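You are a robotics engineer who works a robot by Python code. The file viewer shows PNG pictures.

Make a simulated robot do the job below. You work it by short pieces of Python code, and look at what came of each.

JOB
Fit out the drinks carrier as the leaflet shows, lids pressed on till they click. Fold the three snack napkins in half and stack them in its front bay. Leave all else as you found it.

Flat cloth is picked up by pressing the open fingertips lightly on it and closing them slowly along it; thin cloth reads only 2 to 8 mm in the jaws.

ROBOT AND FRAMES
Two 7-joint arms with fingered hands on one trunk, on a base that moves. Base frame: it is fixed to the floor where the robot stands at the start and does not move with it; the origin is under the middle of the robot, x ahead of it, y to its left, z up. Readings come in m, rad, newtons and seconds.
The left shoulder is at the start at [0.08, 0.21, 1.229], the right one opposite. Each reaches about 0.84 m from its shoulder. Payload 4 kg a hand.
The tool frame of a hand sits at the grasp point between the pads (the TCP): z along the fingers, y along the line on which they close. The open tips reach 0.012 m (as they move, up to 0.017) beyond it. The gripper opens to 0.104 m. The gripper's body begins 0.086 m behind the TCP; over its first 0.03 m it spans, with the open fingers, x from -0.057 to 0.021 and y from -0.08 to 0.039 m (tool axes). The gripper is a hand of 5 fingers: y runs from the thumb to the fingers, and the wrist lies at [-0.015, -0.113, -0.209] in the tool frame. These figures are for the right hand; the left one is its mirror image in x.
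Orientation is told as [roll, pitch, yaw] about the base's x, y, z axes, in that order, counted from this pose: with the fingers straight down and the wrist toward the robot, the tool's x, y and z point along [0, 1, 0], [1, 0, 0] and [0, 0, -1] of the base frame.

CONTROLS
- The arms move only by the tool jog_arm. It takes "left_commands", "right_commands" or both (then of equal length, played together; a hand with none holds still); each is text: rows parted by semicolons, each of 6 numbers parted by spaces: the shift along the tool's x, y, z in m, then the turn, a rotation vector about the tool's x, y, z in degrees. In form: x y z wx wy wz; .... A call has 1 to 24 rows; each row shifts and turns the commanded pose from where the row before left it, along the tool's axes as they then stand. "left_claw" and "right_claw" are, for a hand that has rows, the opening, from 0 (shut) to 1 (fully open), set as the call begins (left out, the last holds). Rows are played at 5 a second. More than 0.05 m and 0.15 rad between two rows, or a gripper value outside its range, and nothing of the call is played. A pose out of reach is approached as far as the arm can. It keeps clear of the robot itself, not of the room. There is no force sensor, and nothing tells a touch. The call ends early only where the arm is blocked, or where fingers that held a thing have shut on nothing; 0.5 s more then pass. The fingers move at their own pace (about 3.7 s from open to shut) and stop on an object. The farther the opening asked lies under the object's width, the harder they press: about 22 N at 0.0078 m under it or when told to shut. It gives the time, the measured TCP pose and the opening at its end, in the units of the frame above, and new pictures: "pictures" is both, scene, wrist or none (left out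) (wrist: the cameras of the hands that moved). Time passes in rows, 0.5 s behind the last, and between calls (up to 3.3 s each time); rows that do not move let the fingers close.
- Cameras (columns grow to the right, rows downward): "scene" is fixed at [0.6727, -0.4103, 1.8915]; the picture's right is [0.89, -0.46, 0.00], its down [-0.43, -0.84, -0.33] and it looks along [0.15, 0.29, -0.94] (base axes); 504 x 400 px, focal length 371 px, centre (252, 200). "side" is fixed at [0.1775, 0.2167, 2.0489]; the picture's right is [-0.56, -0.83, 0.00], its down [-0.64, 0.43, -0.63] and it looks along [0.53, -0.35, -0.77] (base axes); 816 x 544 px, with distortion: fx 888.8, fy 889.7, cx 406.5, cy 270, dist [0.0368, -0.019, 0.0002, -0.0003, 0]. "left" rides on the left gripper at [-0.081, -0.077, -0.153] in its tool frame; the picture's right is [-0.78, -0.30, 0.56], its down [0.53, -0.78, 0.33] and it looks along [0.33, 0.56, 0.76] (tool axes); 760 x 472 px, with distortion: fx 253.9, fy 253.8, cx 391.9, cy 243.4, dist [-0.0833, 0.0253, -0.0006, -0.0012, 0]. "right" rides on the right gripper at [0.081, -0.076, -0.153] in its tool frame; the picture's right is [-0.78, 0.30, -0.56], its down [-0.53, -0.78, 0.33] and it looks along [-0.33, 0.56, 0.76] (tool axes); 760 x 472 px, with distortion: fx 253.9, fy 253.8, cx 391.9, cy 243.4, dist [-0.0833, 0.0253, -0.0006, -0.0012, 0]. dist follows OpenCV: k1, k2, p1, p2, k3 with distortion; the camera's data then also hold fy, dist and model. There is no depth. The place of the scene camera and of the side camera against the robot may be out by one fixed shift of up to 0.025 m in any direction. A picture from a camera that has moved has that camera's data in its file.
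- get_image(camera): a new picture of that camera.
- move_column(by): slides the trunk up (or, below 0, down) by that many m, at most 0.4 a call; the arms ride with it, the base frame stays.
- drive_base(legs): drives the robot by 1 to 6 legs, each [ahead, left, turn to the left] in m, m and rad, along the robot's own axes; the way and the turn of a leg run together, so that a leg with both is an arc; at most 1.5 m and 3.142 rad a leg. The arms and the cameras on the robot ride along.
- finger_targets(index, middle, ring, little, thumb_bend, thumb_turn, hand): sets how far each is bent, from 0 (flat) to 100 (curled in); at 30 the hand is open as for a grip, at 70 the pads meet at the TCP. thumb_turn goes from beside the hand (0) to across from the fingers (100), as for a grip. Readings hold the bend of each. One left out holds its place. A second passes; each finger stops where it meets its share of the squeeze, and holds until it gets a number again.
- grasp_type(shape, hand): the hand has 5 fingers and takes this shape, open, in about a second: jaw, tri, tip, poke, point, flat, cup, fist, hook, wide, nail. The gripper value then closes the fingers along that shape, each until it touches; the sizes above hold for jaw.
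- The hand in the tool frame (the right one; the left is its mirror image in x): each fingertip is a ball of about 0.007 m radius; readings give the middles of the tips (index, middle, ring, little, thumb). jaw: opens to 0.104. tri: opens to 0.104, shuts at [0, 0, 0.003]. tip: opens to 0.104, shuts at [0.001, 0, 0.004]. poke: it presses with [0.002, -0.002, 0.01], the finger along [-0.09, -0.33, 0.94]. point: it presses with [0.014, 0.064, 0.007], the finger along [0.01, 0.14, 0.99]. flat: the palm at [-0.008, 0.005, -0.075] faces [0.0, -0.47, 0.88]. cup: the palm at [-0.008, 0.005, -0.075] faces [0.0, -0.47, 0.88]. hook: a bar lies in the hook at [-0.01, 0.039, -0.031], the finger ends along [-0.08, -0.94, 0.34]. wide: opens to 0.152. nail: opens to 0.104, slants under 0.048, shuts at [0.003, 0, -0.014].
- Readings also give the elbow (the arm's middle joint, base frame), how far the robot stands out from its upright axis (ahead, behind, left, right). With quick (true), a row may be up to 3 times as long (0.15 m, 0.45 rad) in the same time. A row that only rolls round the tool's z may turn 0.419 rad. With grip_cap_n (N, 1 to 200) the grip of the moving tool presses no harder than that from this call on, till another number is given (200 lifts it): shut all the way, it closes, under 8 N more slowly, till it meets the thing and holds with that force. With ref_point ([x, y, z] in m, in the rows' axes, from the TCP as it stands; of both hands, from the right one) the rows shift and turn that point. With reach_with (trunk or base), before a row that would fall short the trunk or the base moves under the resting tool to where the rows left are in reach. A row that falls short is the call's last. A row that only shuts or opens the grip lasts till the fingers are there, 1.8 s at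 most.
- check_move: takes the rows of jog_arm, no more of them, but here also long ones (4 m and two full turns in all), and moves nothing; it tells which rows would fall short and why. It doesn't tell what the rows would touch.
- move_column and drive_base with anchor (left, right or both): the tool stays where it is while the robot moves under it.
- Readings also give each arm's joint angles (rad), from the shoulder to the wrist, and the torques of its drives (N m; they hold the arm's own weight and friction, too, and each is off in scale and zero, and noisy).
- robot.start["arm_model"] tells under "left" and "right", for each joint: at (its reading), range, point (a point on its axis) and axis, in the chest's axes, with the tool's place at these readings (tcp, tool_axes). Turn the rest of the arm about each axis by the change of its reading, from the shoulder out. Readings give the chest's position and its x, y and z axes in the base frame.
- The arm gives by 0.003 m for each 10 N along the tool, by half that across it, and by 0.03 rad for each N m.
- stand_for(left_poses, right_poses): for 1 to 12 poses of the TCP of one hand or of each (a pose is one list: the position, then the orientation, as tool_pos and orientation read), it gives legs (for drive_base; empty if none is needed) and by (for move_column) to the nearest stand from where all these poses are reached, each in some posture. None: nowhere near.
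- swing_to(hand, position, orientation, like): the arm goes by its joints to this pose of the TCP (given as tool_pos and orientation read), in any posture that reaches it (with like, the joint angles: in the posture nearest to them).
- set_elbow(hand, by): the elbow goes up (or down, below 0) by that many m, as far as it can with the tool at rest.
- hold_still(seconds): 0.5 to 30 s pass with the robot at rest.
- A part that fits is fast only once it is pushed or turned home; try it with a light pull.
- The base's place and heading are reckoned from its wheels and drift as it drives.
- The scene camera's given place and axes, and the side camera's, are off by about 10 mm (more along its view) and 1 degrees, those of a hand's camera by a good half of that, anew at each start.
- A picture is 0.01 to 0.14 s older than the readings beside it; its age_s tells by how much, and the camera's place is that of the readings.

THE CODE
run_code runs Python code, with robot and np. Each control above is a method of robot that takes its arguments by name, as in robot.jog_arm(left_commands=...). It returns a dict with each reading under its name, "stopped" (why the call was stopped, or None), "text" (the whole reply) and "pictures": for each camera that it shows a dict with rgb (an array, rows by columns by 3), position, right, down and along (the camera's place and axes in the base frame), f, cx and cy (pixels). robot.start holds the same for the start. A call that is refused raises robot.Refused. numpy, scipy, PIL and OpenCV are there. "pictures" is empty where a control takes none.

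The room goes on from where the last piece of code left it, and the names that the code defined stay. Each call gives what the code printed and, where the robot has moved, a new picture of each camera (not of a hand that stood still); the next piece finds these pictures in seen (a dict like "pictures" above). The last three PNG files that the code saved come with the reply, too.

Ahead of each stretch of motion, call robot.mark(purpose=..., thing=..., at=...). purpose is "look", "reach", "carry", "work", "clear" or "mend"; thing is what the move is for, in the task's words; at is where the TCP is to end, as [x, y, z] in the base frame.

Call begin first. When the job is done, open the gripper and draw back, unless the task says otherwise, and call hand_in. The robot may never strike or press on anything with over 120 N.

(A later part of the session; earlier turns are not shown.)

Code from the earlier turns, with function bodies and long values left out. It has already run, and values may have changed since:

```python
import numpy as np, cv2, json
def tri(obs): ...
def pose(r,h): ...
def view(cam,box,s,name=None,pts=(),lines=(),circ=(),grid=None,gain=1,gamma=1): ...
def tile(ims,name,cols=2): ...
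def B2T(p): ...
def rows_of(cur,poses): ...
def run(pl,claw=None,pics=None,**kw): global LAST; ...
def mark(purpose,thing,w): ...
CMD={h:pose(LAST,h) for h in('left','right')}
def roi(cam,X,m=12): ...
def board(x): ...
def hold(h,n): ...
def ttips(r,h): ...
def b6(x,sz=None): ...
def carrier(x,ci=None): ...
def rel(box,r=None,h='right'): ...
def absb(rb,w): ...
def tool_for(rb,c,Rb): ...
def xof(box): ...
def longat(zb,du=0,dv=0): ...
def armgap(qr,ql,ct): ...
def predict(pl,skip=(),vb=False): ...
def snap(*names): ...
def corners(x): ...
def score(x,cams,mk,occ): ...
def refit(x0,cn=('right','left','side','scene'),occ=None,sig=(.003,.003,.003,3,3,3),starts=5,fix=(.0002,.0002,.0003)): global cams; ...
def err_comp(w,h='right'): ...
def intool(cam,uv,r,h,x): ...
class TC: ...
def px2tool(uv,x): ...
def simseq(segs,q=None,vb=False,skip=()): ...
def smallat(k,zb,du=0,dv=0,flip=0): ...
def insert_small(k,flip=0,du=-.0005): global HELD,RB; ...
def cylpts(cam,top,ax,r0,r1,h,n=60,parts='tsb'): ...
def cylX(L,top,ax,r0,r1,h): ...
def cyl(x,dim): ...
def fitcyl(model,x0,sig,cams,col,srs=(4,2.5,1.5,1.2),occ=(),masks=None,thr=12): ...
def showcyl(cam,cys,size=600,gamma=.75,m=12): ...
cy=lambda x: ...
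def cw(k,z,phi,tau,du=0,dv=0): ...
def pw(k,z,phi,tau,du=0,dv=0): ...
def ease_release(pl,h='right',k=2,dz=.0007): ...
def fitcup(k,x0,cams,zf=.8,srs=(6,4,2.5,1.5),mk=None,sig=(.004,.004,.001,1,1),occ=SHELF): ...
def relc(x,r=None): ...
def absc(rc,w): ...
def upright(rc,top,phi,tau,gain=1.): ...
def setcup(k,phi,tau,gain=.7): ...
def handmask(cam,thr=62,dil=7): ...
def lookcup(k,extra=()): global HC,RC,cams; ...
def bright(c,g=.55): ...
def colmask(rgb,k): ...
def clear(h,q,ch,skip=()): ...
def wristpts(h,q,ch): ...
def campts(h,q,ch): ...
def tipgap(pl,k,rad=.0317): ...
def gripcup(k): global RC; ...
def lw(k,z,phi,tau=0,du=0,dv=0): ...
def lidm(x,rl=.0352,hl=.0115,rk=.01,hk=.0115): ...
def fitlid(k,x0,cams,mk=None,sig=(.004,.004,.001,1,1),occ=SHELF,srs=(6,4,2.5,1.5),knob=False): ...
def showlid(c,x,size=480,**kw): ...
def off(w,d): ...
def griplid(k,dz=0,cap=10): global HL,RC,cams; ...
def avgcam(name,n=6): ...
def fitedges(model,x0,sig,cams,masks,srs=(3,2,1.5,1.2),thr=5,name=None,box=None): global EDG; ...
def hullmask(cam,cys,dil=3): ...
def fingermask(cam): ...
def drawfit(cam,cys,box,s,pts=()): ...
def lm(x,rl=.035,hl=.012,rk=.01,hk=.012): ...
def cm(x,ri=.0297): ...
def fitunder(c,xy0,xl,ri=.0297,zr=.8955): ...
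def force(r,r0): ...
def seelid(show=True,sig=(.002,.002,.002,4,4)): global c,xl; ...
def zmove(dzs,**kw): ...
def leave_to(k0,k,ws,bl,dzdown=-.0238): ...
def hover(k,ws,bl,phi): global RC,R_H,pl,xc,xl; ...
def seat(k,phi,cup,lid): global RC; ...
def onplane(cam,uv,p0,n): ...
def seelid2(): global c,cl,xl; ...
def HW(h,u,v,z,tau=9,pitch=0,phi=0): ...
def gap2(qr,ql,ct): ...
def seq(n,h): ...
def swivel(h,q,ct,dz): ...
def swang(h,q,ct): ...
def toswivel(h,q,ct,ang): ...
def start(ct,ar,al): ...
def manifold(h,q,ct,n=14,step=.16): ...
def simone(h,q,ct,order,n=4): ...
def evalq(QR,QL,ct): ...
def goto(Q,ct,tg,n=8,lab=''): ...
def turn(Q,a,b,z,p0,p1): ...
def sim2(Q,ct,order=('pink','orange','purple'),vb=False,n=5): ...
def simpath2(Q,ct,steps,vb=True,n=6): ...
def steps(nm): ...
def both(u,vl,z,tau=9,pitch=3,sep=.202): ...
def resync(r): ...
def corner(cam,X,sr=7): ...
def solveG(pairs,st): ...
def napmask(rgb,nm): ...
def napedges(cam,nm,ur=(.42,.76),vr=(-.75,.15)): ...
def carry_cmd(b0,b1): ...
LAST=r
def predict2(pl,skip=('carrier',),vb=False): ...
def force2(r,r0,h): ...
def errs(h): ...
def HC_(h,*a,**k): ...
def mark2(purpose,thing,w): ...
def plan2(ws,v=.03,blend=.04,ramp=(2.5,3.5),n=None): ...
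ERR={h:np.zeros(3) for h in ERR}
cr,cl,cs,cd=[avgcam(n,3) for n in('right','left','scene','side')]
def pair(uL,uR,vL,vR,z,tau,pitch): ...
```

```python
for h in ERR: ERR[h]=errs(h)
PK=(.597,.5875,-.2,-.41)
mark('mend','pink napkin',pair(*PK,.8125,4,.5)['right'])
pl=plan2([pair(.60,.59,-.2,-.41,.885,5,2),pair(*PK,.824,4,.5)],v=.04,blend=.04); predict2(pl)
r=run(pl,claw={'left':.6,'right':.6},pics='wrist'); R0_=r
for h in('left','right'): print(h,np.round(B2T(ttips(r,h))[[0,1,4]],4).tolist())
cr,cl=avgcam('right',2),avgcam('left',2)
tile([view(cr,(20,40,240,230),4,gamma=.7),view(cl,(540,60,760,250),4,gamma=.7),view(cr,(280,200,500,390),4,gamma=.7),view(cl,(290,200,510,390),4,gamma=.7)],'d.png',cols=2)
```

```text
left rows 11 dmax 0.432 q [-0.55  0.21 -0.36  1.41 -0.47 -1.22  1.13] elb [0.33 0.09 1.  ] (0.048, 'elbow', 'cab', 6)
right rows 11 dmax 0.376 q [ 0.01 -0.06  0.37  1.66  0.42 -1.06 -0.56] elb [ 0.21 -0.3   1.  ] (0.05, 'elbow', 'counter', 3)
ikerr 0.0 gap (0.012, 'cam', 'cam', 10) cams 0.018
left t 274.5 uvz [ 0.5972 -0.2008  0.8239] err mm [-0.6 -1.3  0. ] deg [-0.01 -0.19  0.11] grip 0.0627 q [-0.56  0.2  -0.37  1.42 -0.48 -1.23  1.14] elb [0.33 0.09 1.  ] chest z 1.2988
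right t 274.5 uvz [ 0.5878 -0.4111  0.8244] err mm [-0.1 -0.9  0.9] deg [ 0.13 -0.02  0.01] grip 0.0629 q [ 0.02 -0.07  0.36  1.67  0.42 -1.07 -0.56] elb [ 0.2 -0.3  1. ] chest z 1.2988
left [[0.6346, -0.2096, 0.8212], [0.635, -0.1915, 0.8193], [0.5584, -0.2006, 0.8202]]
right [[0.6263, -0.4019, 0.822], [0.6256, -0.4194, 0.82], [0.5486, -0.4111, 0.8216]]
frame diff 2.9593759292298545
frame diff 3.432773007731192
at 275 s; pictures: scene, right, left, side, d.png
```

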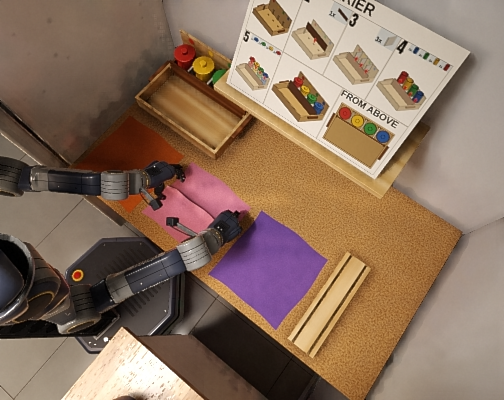

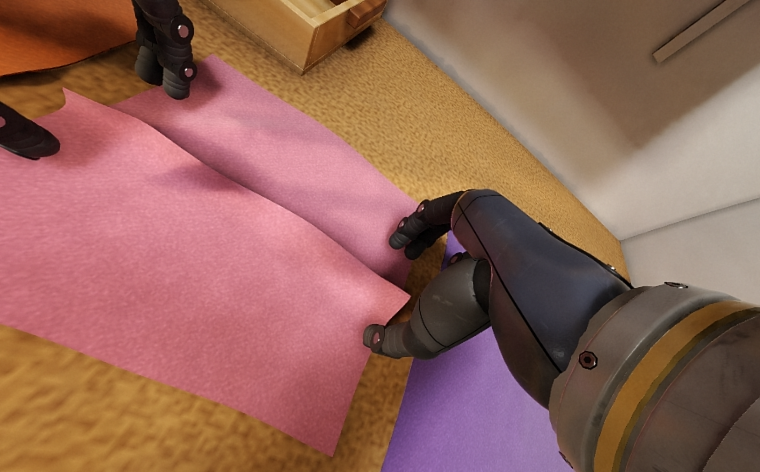

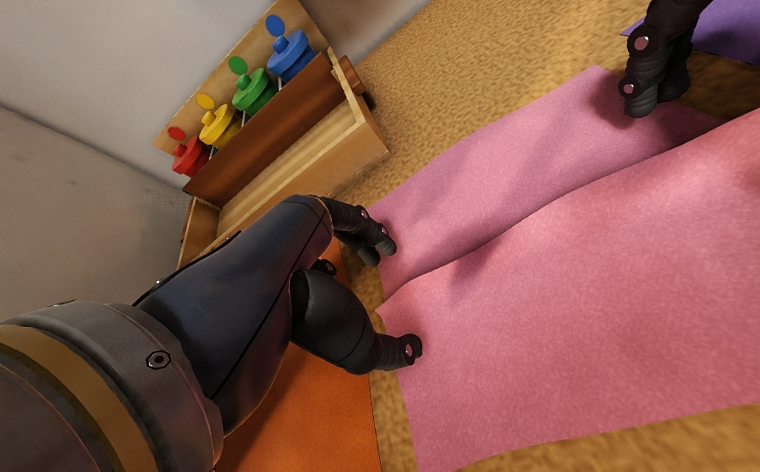

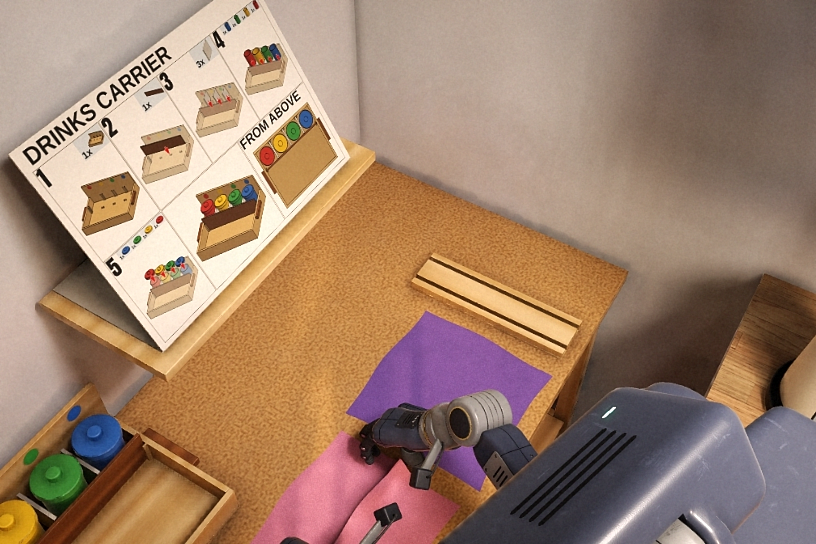

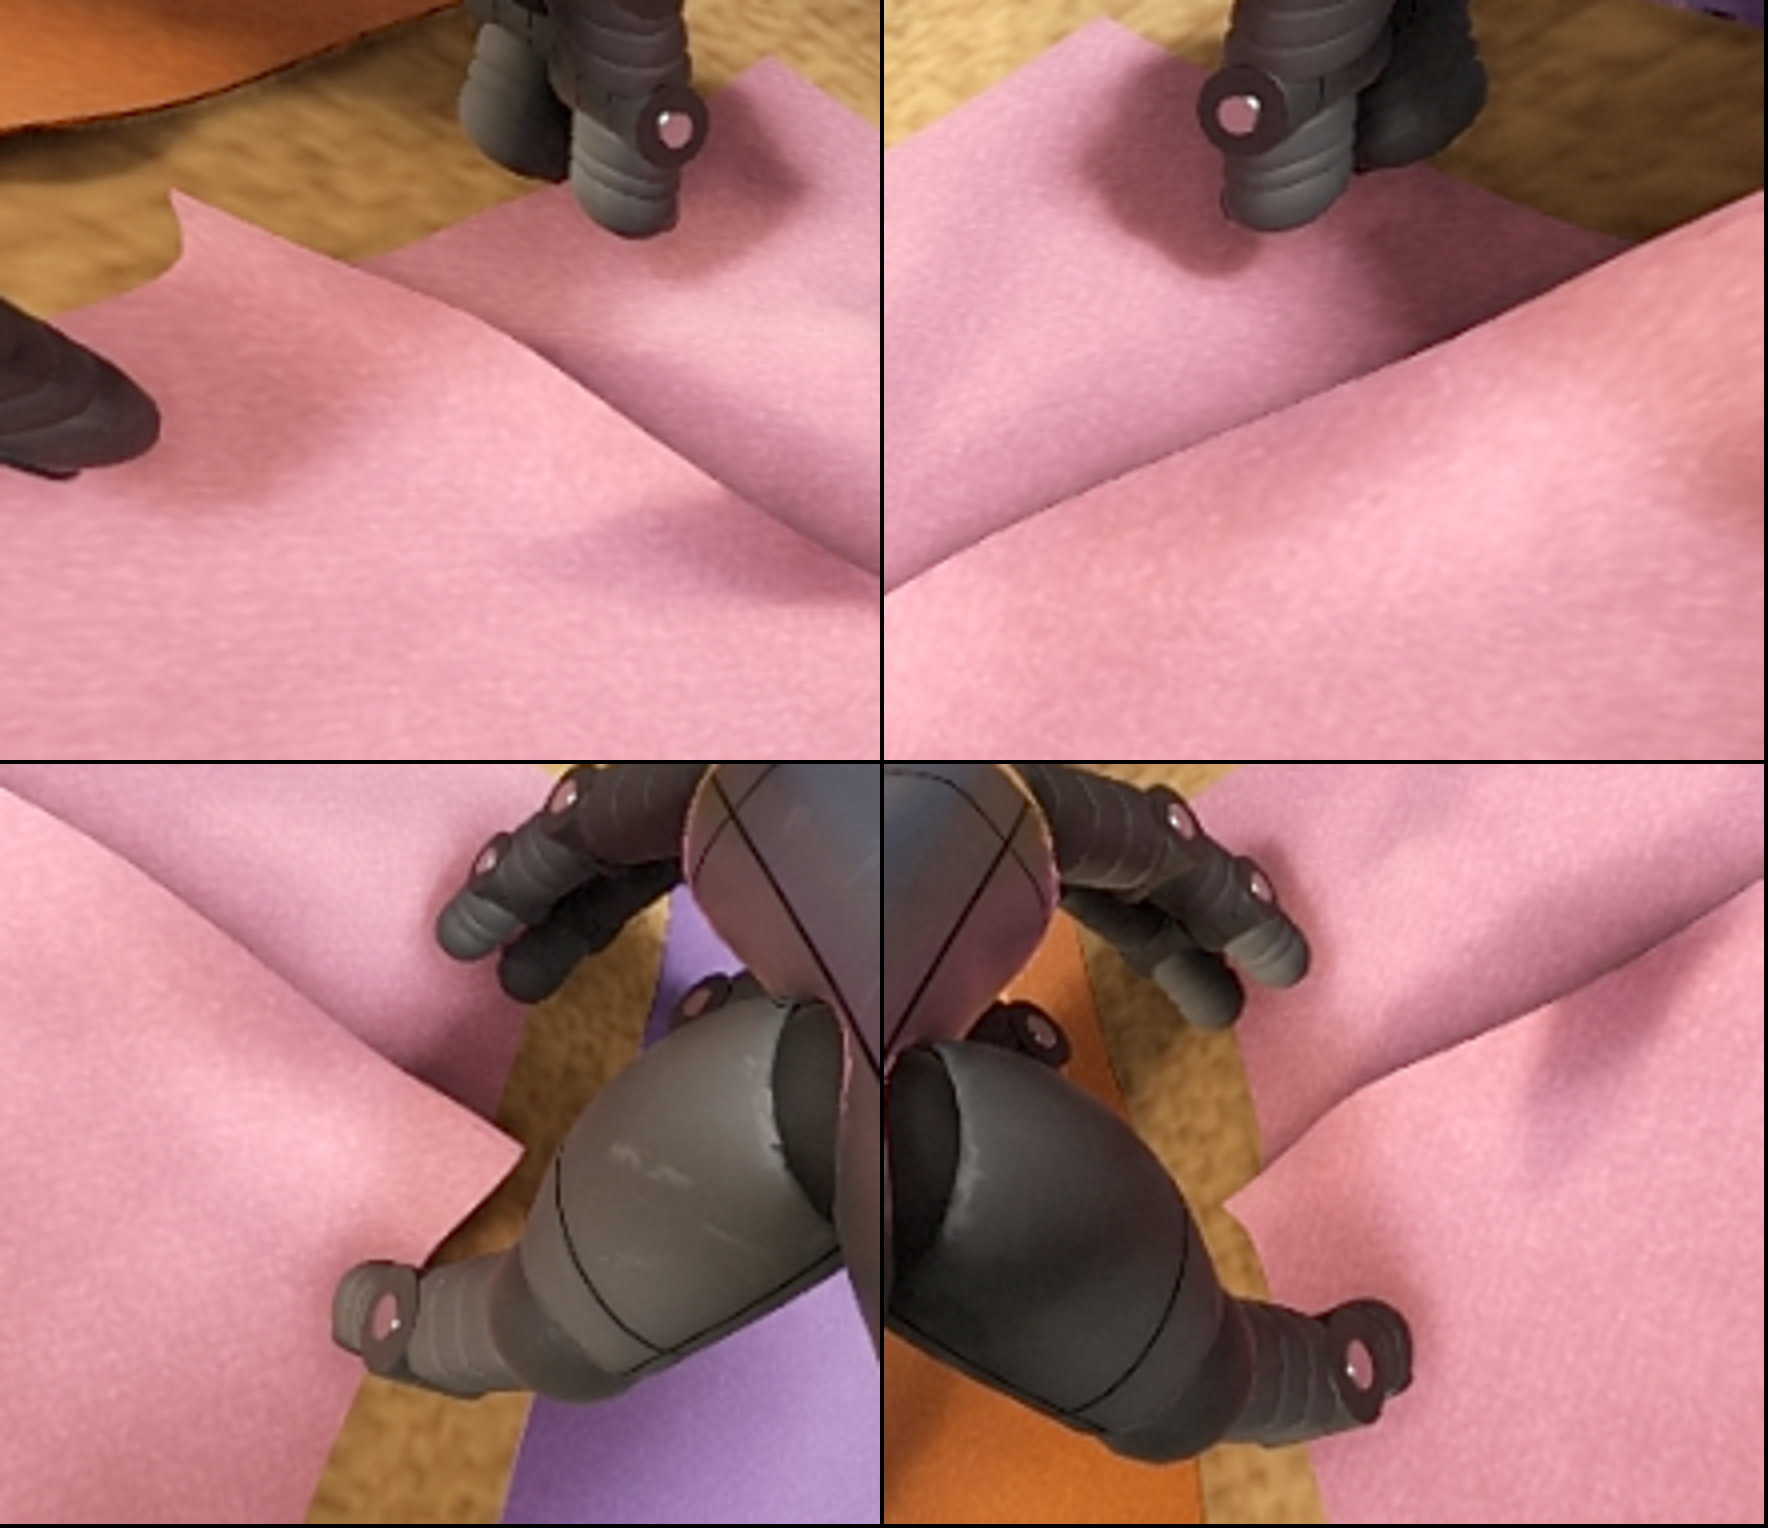

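```python
for obs in ([(cr,(63.4,87)),(cl,(375,309.3))],[(cr,(411,296)),(cd,(400.3,459.5))]):
    X=tri(obs); print(np.round(B2T(X[0]),4),X[1:])
for h in ERR: ERR[h]=errs(h)
PK=(.5975,.5875,-.2,-.409)
pl=plan2([pair(*PK,.8105,4,1.3)],v=.007,ramp=(1.5,2.5))
r=run(pl)
for h in('left','right'): print(h,np.round(B2T(ttips(r,h))[[0,1,4]],4).tolist(),force2(r,R0_,h))
r=run({h:[(CMD[h][0]+[0,0,1e-4*i],CMD[h][1]) for i in range(1,8)] for h in('left','right')},claw={'left':.2,'right':.2},grip_cap_n=14,pics='wrist')
for h in('left','right'): print(h,r[h+'_fingertips'],r[h+'_bend'],force2(r,R0_,h))
def look4():
    global cr,cl
    cr,cl=avgcam('right',2),avgcam('left',2)
    tile([view(cr,(20,40,240,230),4,gamma=.7),view(cl,(540,60,760,250),4,gamma=.7),view(cr,(280,200,500,390),4,gamma=.7),view(cl,(290,200,510,390),4,gamma=.7)],'d.png',cols=2)
look4()
```

```text
[ 0.5939 -0.1815  0.8183] (array([ 0.2, -0.2,  0.1,  0.4]),)
[ 0.5849 -0.426   0.8264] (array([-0.2, -0.2,  0.5, -0.4]),)
left t 275.6 uvz [ 0.5973 -0.2     0.813 ] err mm [-0.8 -1.3  2.5] deg [-0.18 -0.08 -0.06] grip 0.0623 q [-0.56  0.19 -0.37  1.39 -0.51 -1.18  1.17] elb [0.32 0.09 1.  ] chest z 1.299
right t 275.6 uvz [ 0.5877 -0.408   0.8124] err mm [0.  0.2 2.8] deg [0.01 0.21 0.07] grip 0.0629 q [ 0.01 -0.08  0.36  1.64  0.43 -1.01 -0.57] elb [ 0.2  -0.29  1.  ] chest z 1.299
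left [[0.6348, -0.2089, 0.8107], [0.6352, -0.1908, 0.8088], [0.5586, -0.1997, 0.8088]] [-1.7  0.9 -2.2]
right [[0.6262, -0.3988, 0.8104], [0.6255, -0.4163, 0.8084], [0.5485, -0.408, 0.8092]] [ 2.2 -0.  -4.9]
left t 278.5 uvz [ 0.5986 -0.1996  0.813 ] err mm [ 0.5 -0.9  1.8] deg [-0.01 -0.08  0.06] grip 0.0202 q [-0.56  0.19 -0.37  1.39 -0.51 -1.18  1.17] elb [0.32 0.09 1.  ] chest z 1.2988
right t 278.5 uvz [ 0.5878 -0.4083  0.812 ] err mm [ 0.2 -0.2  1.7] deg [0.01 0.21 0.07] grip 0.0125 q [ 0.01 -0.08  0.36  1.64  0.43 -1.01 -0.57] elb [ 0.2  -0.29  1.  ] chest z 1.2988
STOPPED stopped in row 3 (left hand): the held thing left the tool; the commanded pose is now the measured one
left [[-0.0083, 0.0172, 0.0037], [0.0081, 0.0187, 0.0032], [0.0254, -0.0074, -0.0563], [0.0371, -0.0083, -0.0619], [-0.0002, -0.0179, 0.0036]] [62.0, 61.0, 95.0, 96.0, 62.0, 100.0] [-2.3  1.3 -0.2]
right [[0.0093, 0.0114, 0.004], [-0.0082, 0.0121, 0.0027], [-0.0238, -0.0063, -0.0572], [-0.0372, -0.0085, -0.0633], [0.0005, -0.014, 0.002]] [66.0, 67.0, 96.0, 97.0, 64.0, 100.0] [ 0.3 -0.1 -1.4]
frame diff 9.463679192685102
frame diff 2.1571021037763902
at 279 s; pictures: scene, right, left, side, d.png
```

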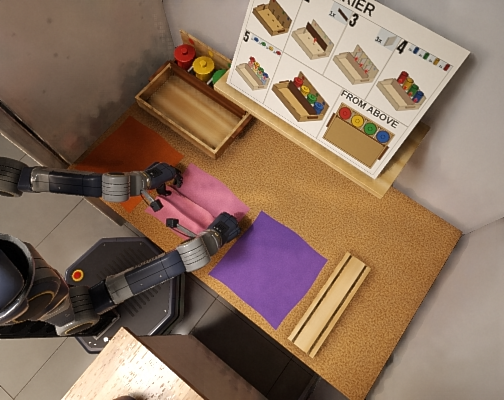

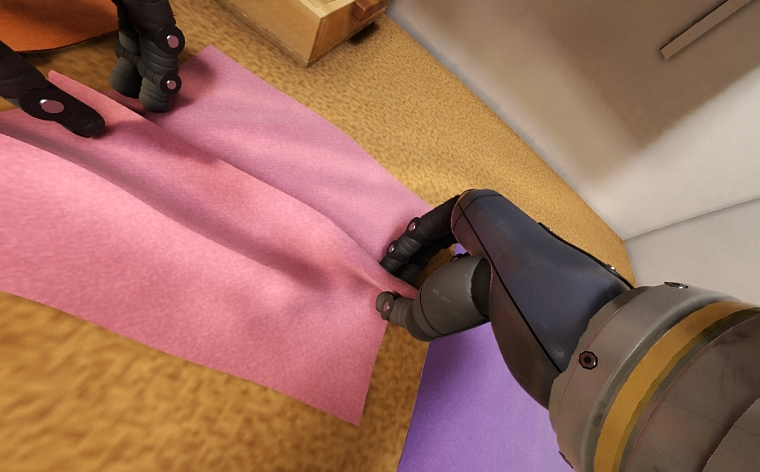

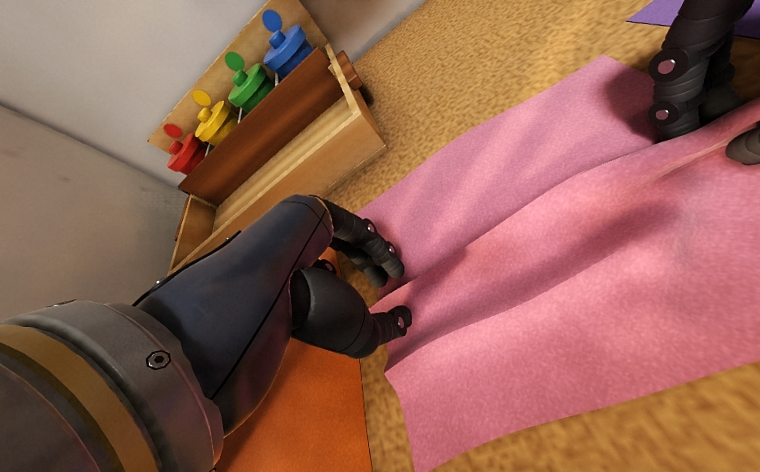

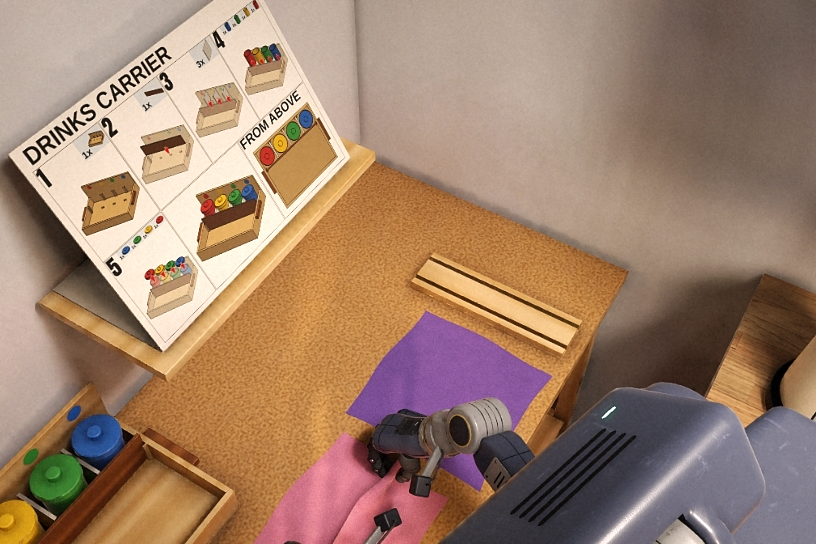

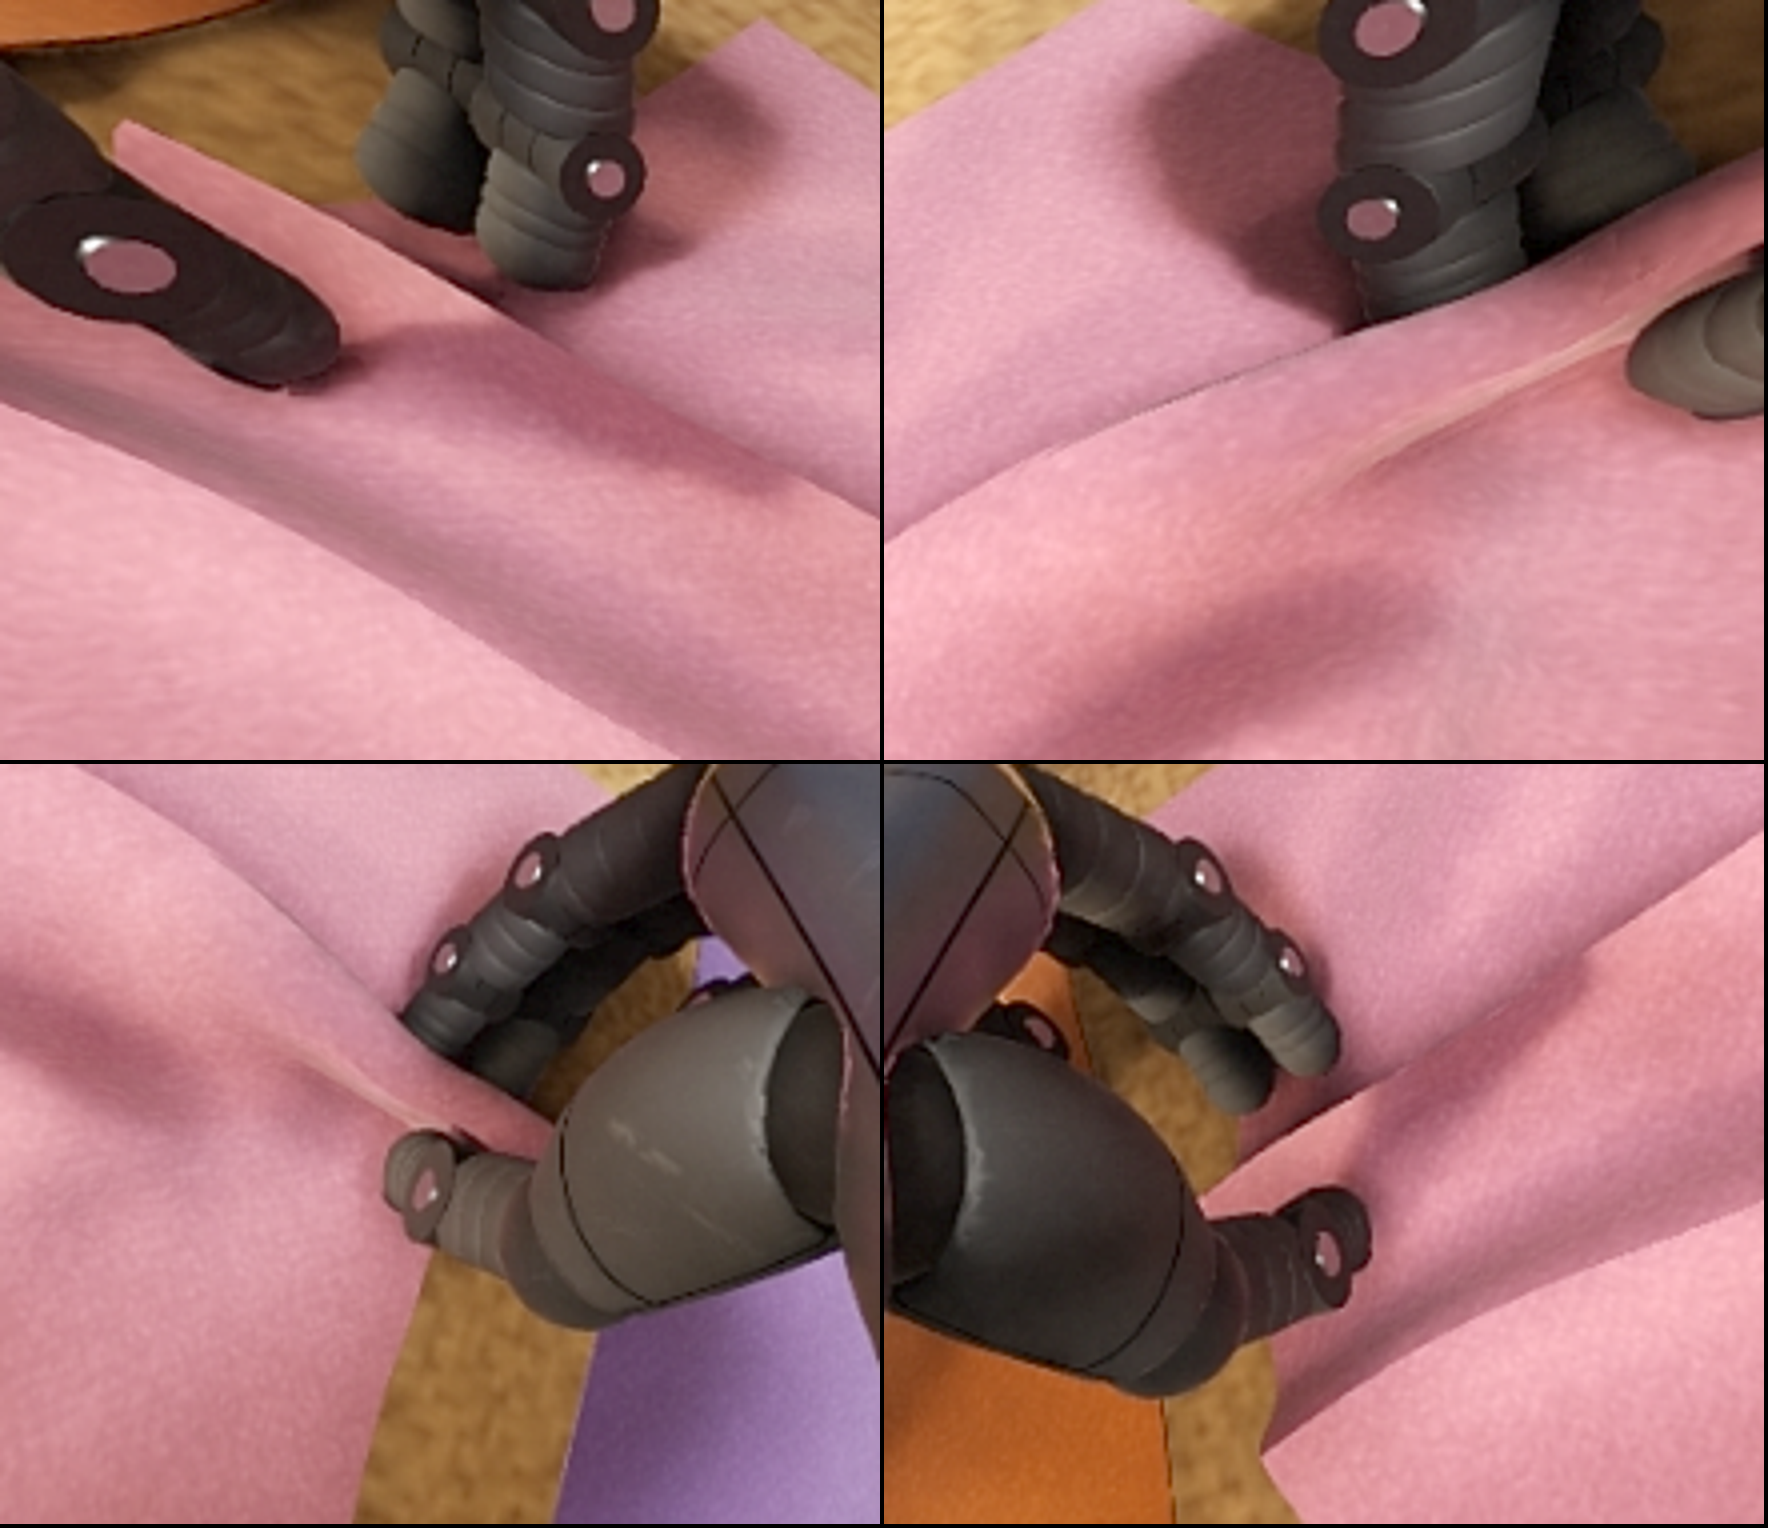

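```python
for h in('left','right'): CMD[h]=pose(LAST,h)
r=run({h:[(CMD[h][0]+[0,0,-.0005 if h=='right' else 0],CMD[h][1])]*3 for h in('left','right')},claw={'left':0,'right':0},grip_cap_n=14,pics='wrist')
if r['stopped']:
    for h in('left','right'): CMD[h]=pose(LAST,h)
for h in('left','right'): print(h,r[h+'_fingertips'],r[h+'_bend'],force2(r,R0_,h))
look4()
```

```text
left t 280.8 uvz [ 0.5978 -0.1997  0.8135] err mm [-0.8 -0.2  0.5] deg [-0.11  0.   -0.12] grip 0.0 q [-0.56  0.19 -0.37  1.39 -0.51 -1.18  1.17] elb [0.32 0.09 1.  ] chest z 1.2988
right t 280.8 uvz [ 0.5878 -0.4082  0.812 ] err mm [-0.1  0.   0.5] deg [-0.   -0.11 -0.  ] grip 0.0057 q [ 0.01 -0.08  0.36  1.64  0.44 -1.01 -0.58] elb [ 0.2  -0.29  1.  ] chest z 1.2988
left [[-0.01, 0.0018, 0.0041], [0.0069, 0.0026, 0.0034], [0.0243, -0.0057, -0.0638], [0.0364, -0.0059, -0.0688], [-0.0011, -0.0105, 0.0026]] [70.0, 71.0, 100.0, 100.0, 68.0, 100.0] [-0.7  1.4 -2.8]
right [[0.0076, 0.0067, 0.0038], [-0.0094, 0.0074, 0.0026], [-0.025, -0.0033, -0.0652], [-0.0374, -0.0063, -0.0697], [0.0009, -0.0071, 0.0006]] [70.0, 70.0, 100.0, 100.0, 68.0, 100.0] [ 0.6 -1.  -2.6]
frame diff 7.483471788581624
frame diff 3.6623661909009813
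at 281 s; pictures: scene, right, left, side, d.png
```

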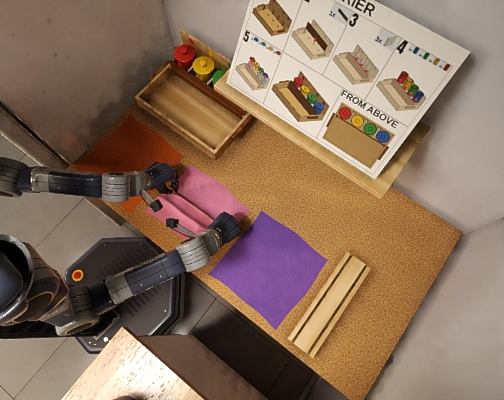

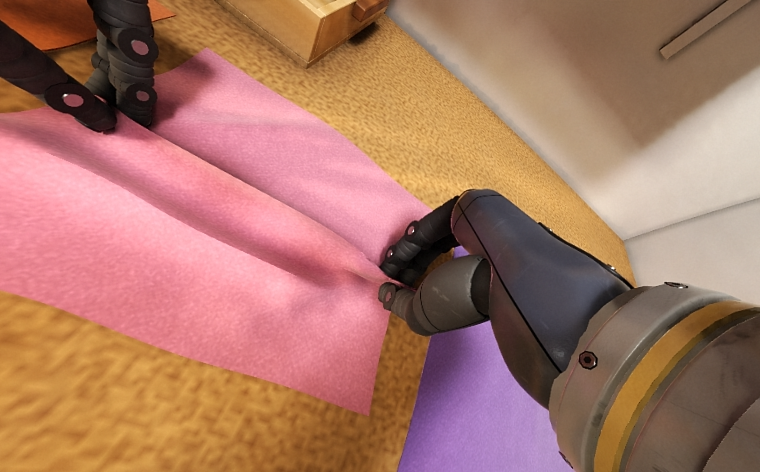

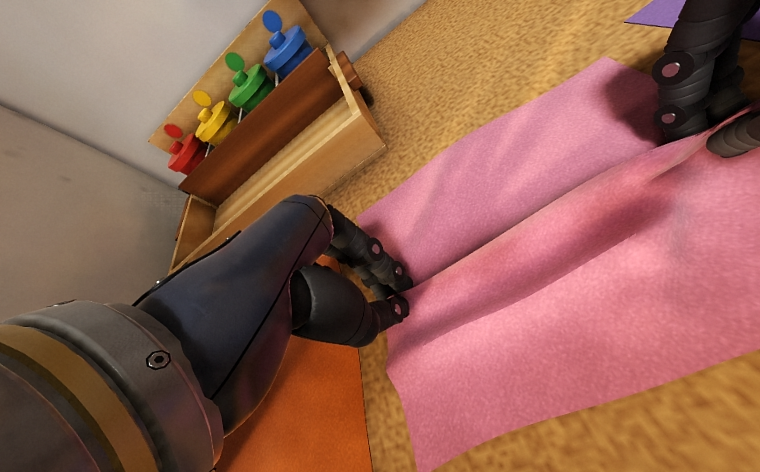

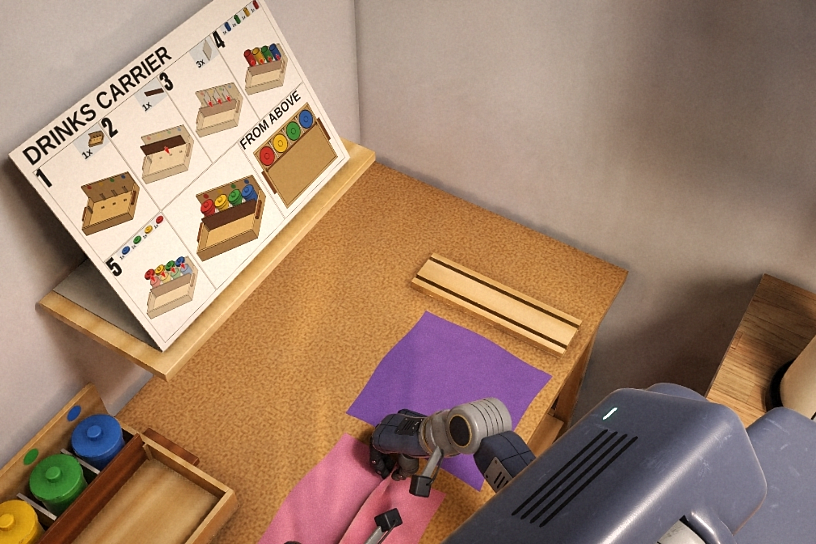

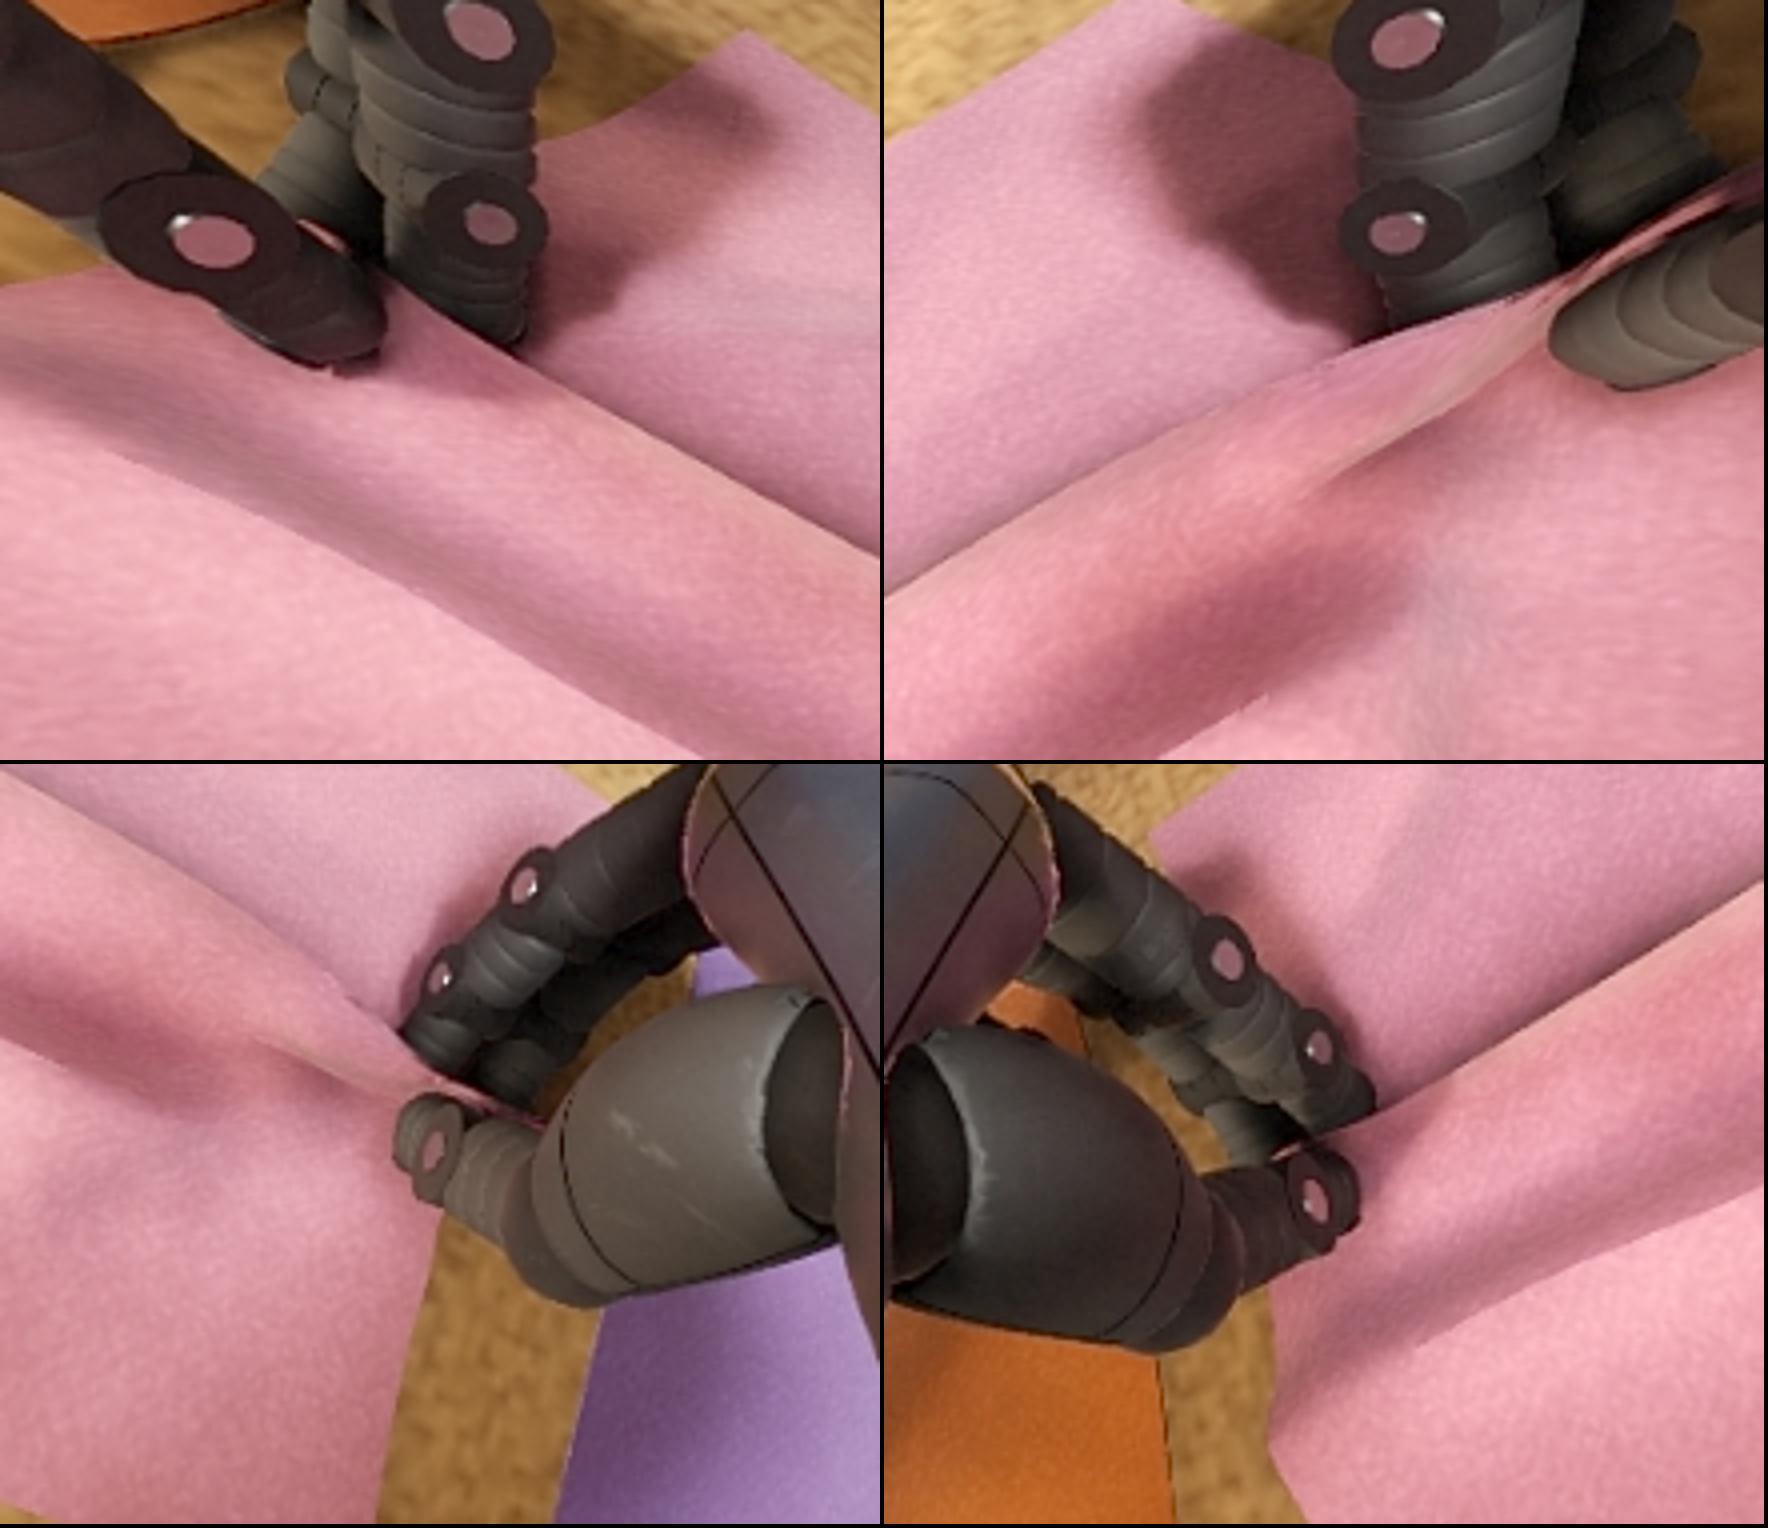

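```python
mark('carry','pink napkin',HW('right',.83,-.178,.828,4,20))
r=run({h:[(CMD[h][0]+[0,0,d],CMD[h][1]) for d in(.003,.010,.021,.034,.047,.056,.06)] for h in('left','right')},pics='wrist')
if r['stopped']:
    for h in('left','right'): CMD[h]=pose(LAST,h)
for h in('left','right'): print(h,r[h+'_fingertips'],r[h+'_bend'])
look4()
```

```text
left t 283.1 uvz [ 0.598  -0.1994  0.8725] err mm [-0.6  0.2 -0.5] deg [0. 0. 0.] grip 0.0 q [-0.56  0.22 -0.36  1.55 -0.47 -1.36  1.07] elb [0.33 0.09 1.  ] chest z 1.2988
right t 283.1 uvz [ 0.5876 -0.4085  0.8711] err mm [-0.2 -0.2 -0.4] deg [-0.   -0.11 -0.  ] grip 0.0055 q [ 0.02 -0.05  0.36  1.81  0.39 -1.2  -0.5 ] elb [ 0.21 -0.3   1.  ] chest z 1.2988
left [[-0.0098, 0.0005, 0.0037], [0.0078, 0.0013, 0.0041], [0.0245, -0.0043, -0.0647], [0.0375, -0.0051, -0.0701], [-0.0012, -0.0098, 0.003]] [71.0, 71.0, 100.0, 100.0, 69.0, 100.0]
right [[0.0076, 0.0067, 0.0038], [-0.0094, 0.0074, 0.0026], [-0.025, -0.0033, -0.0652], [-0.0374, -0.0063, -0.0697], [0.0014, -0.007, 0.0019]] [70.0, 70.0, 100.0, 100.0, 68.0, 100.0]
frame diff 3.5983636262265835
frame diff 13.129304192685103
at 283 s; pictures: scene, right, left, side, d.png
```

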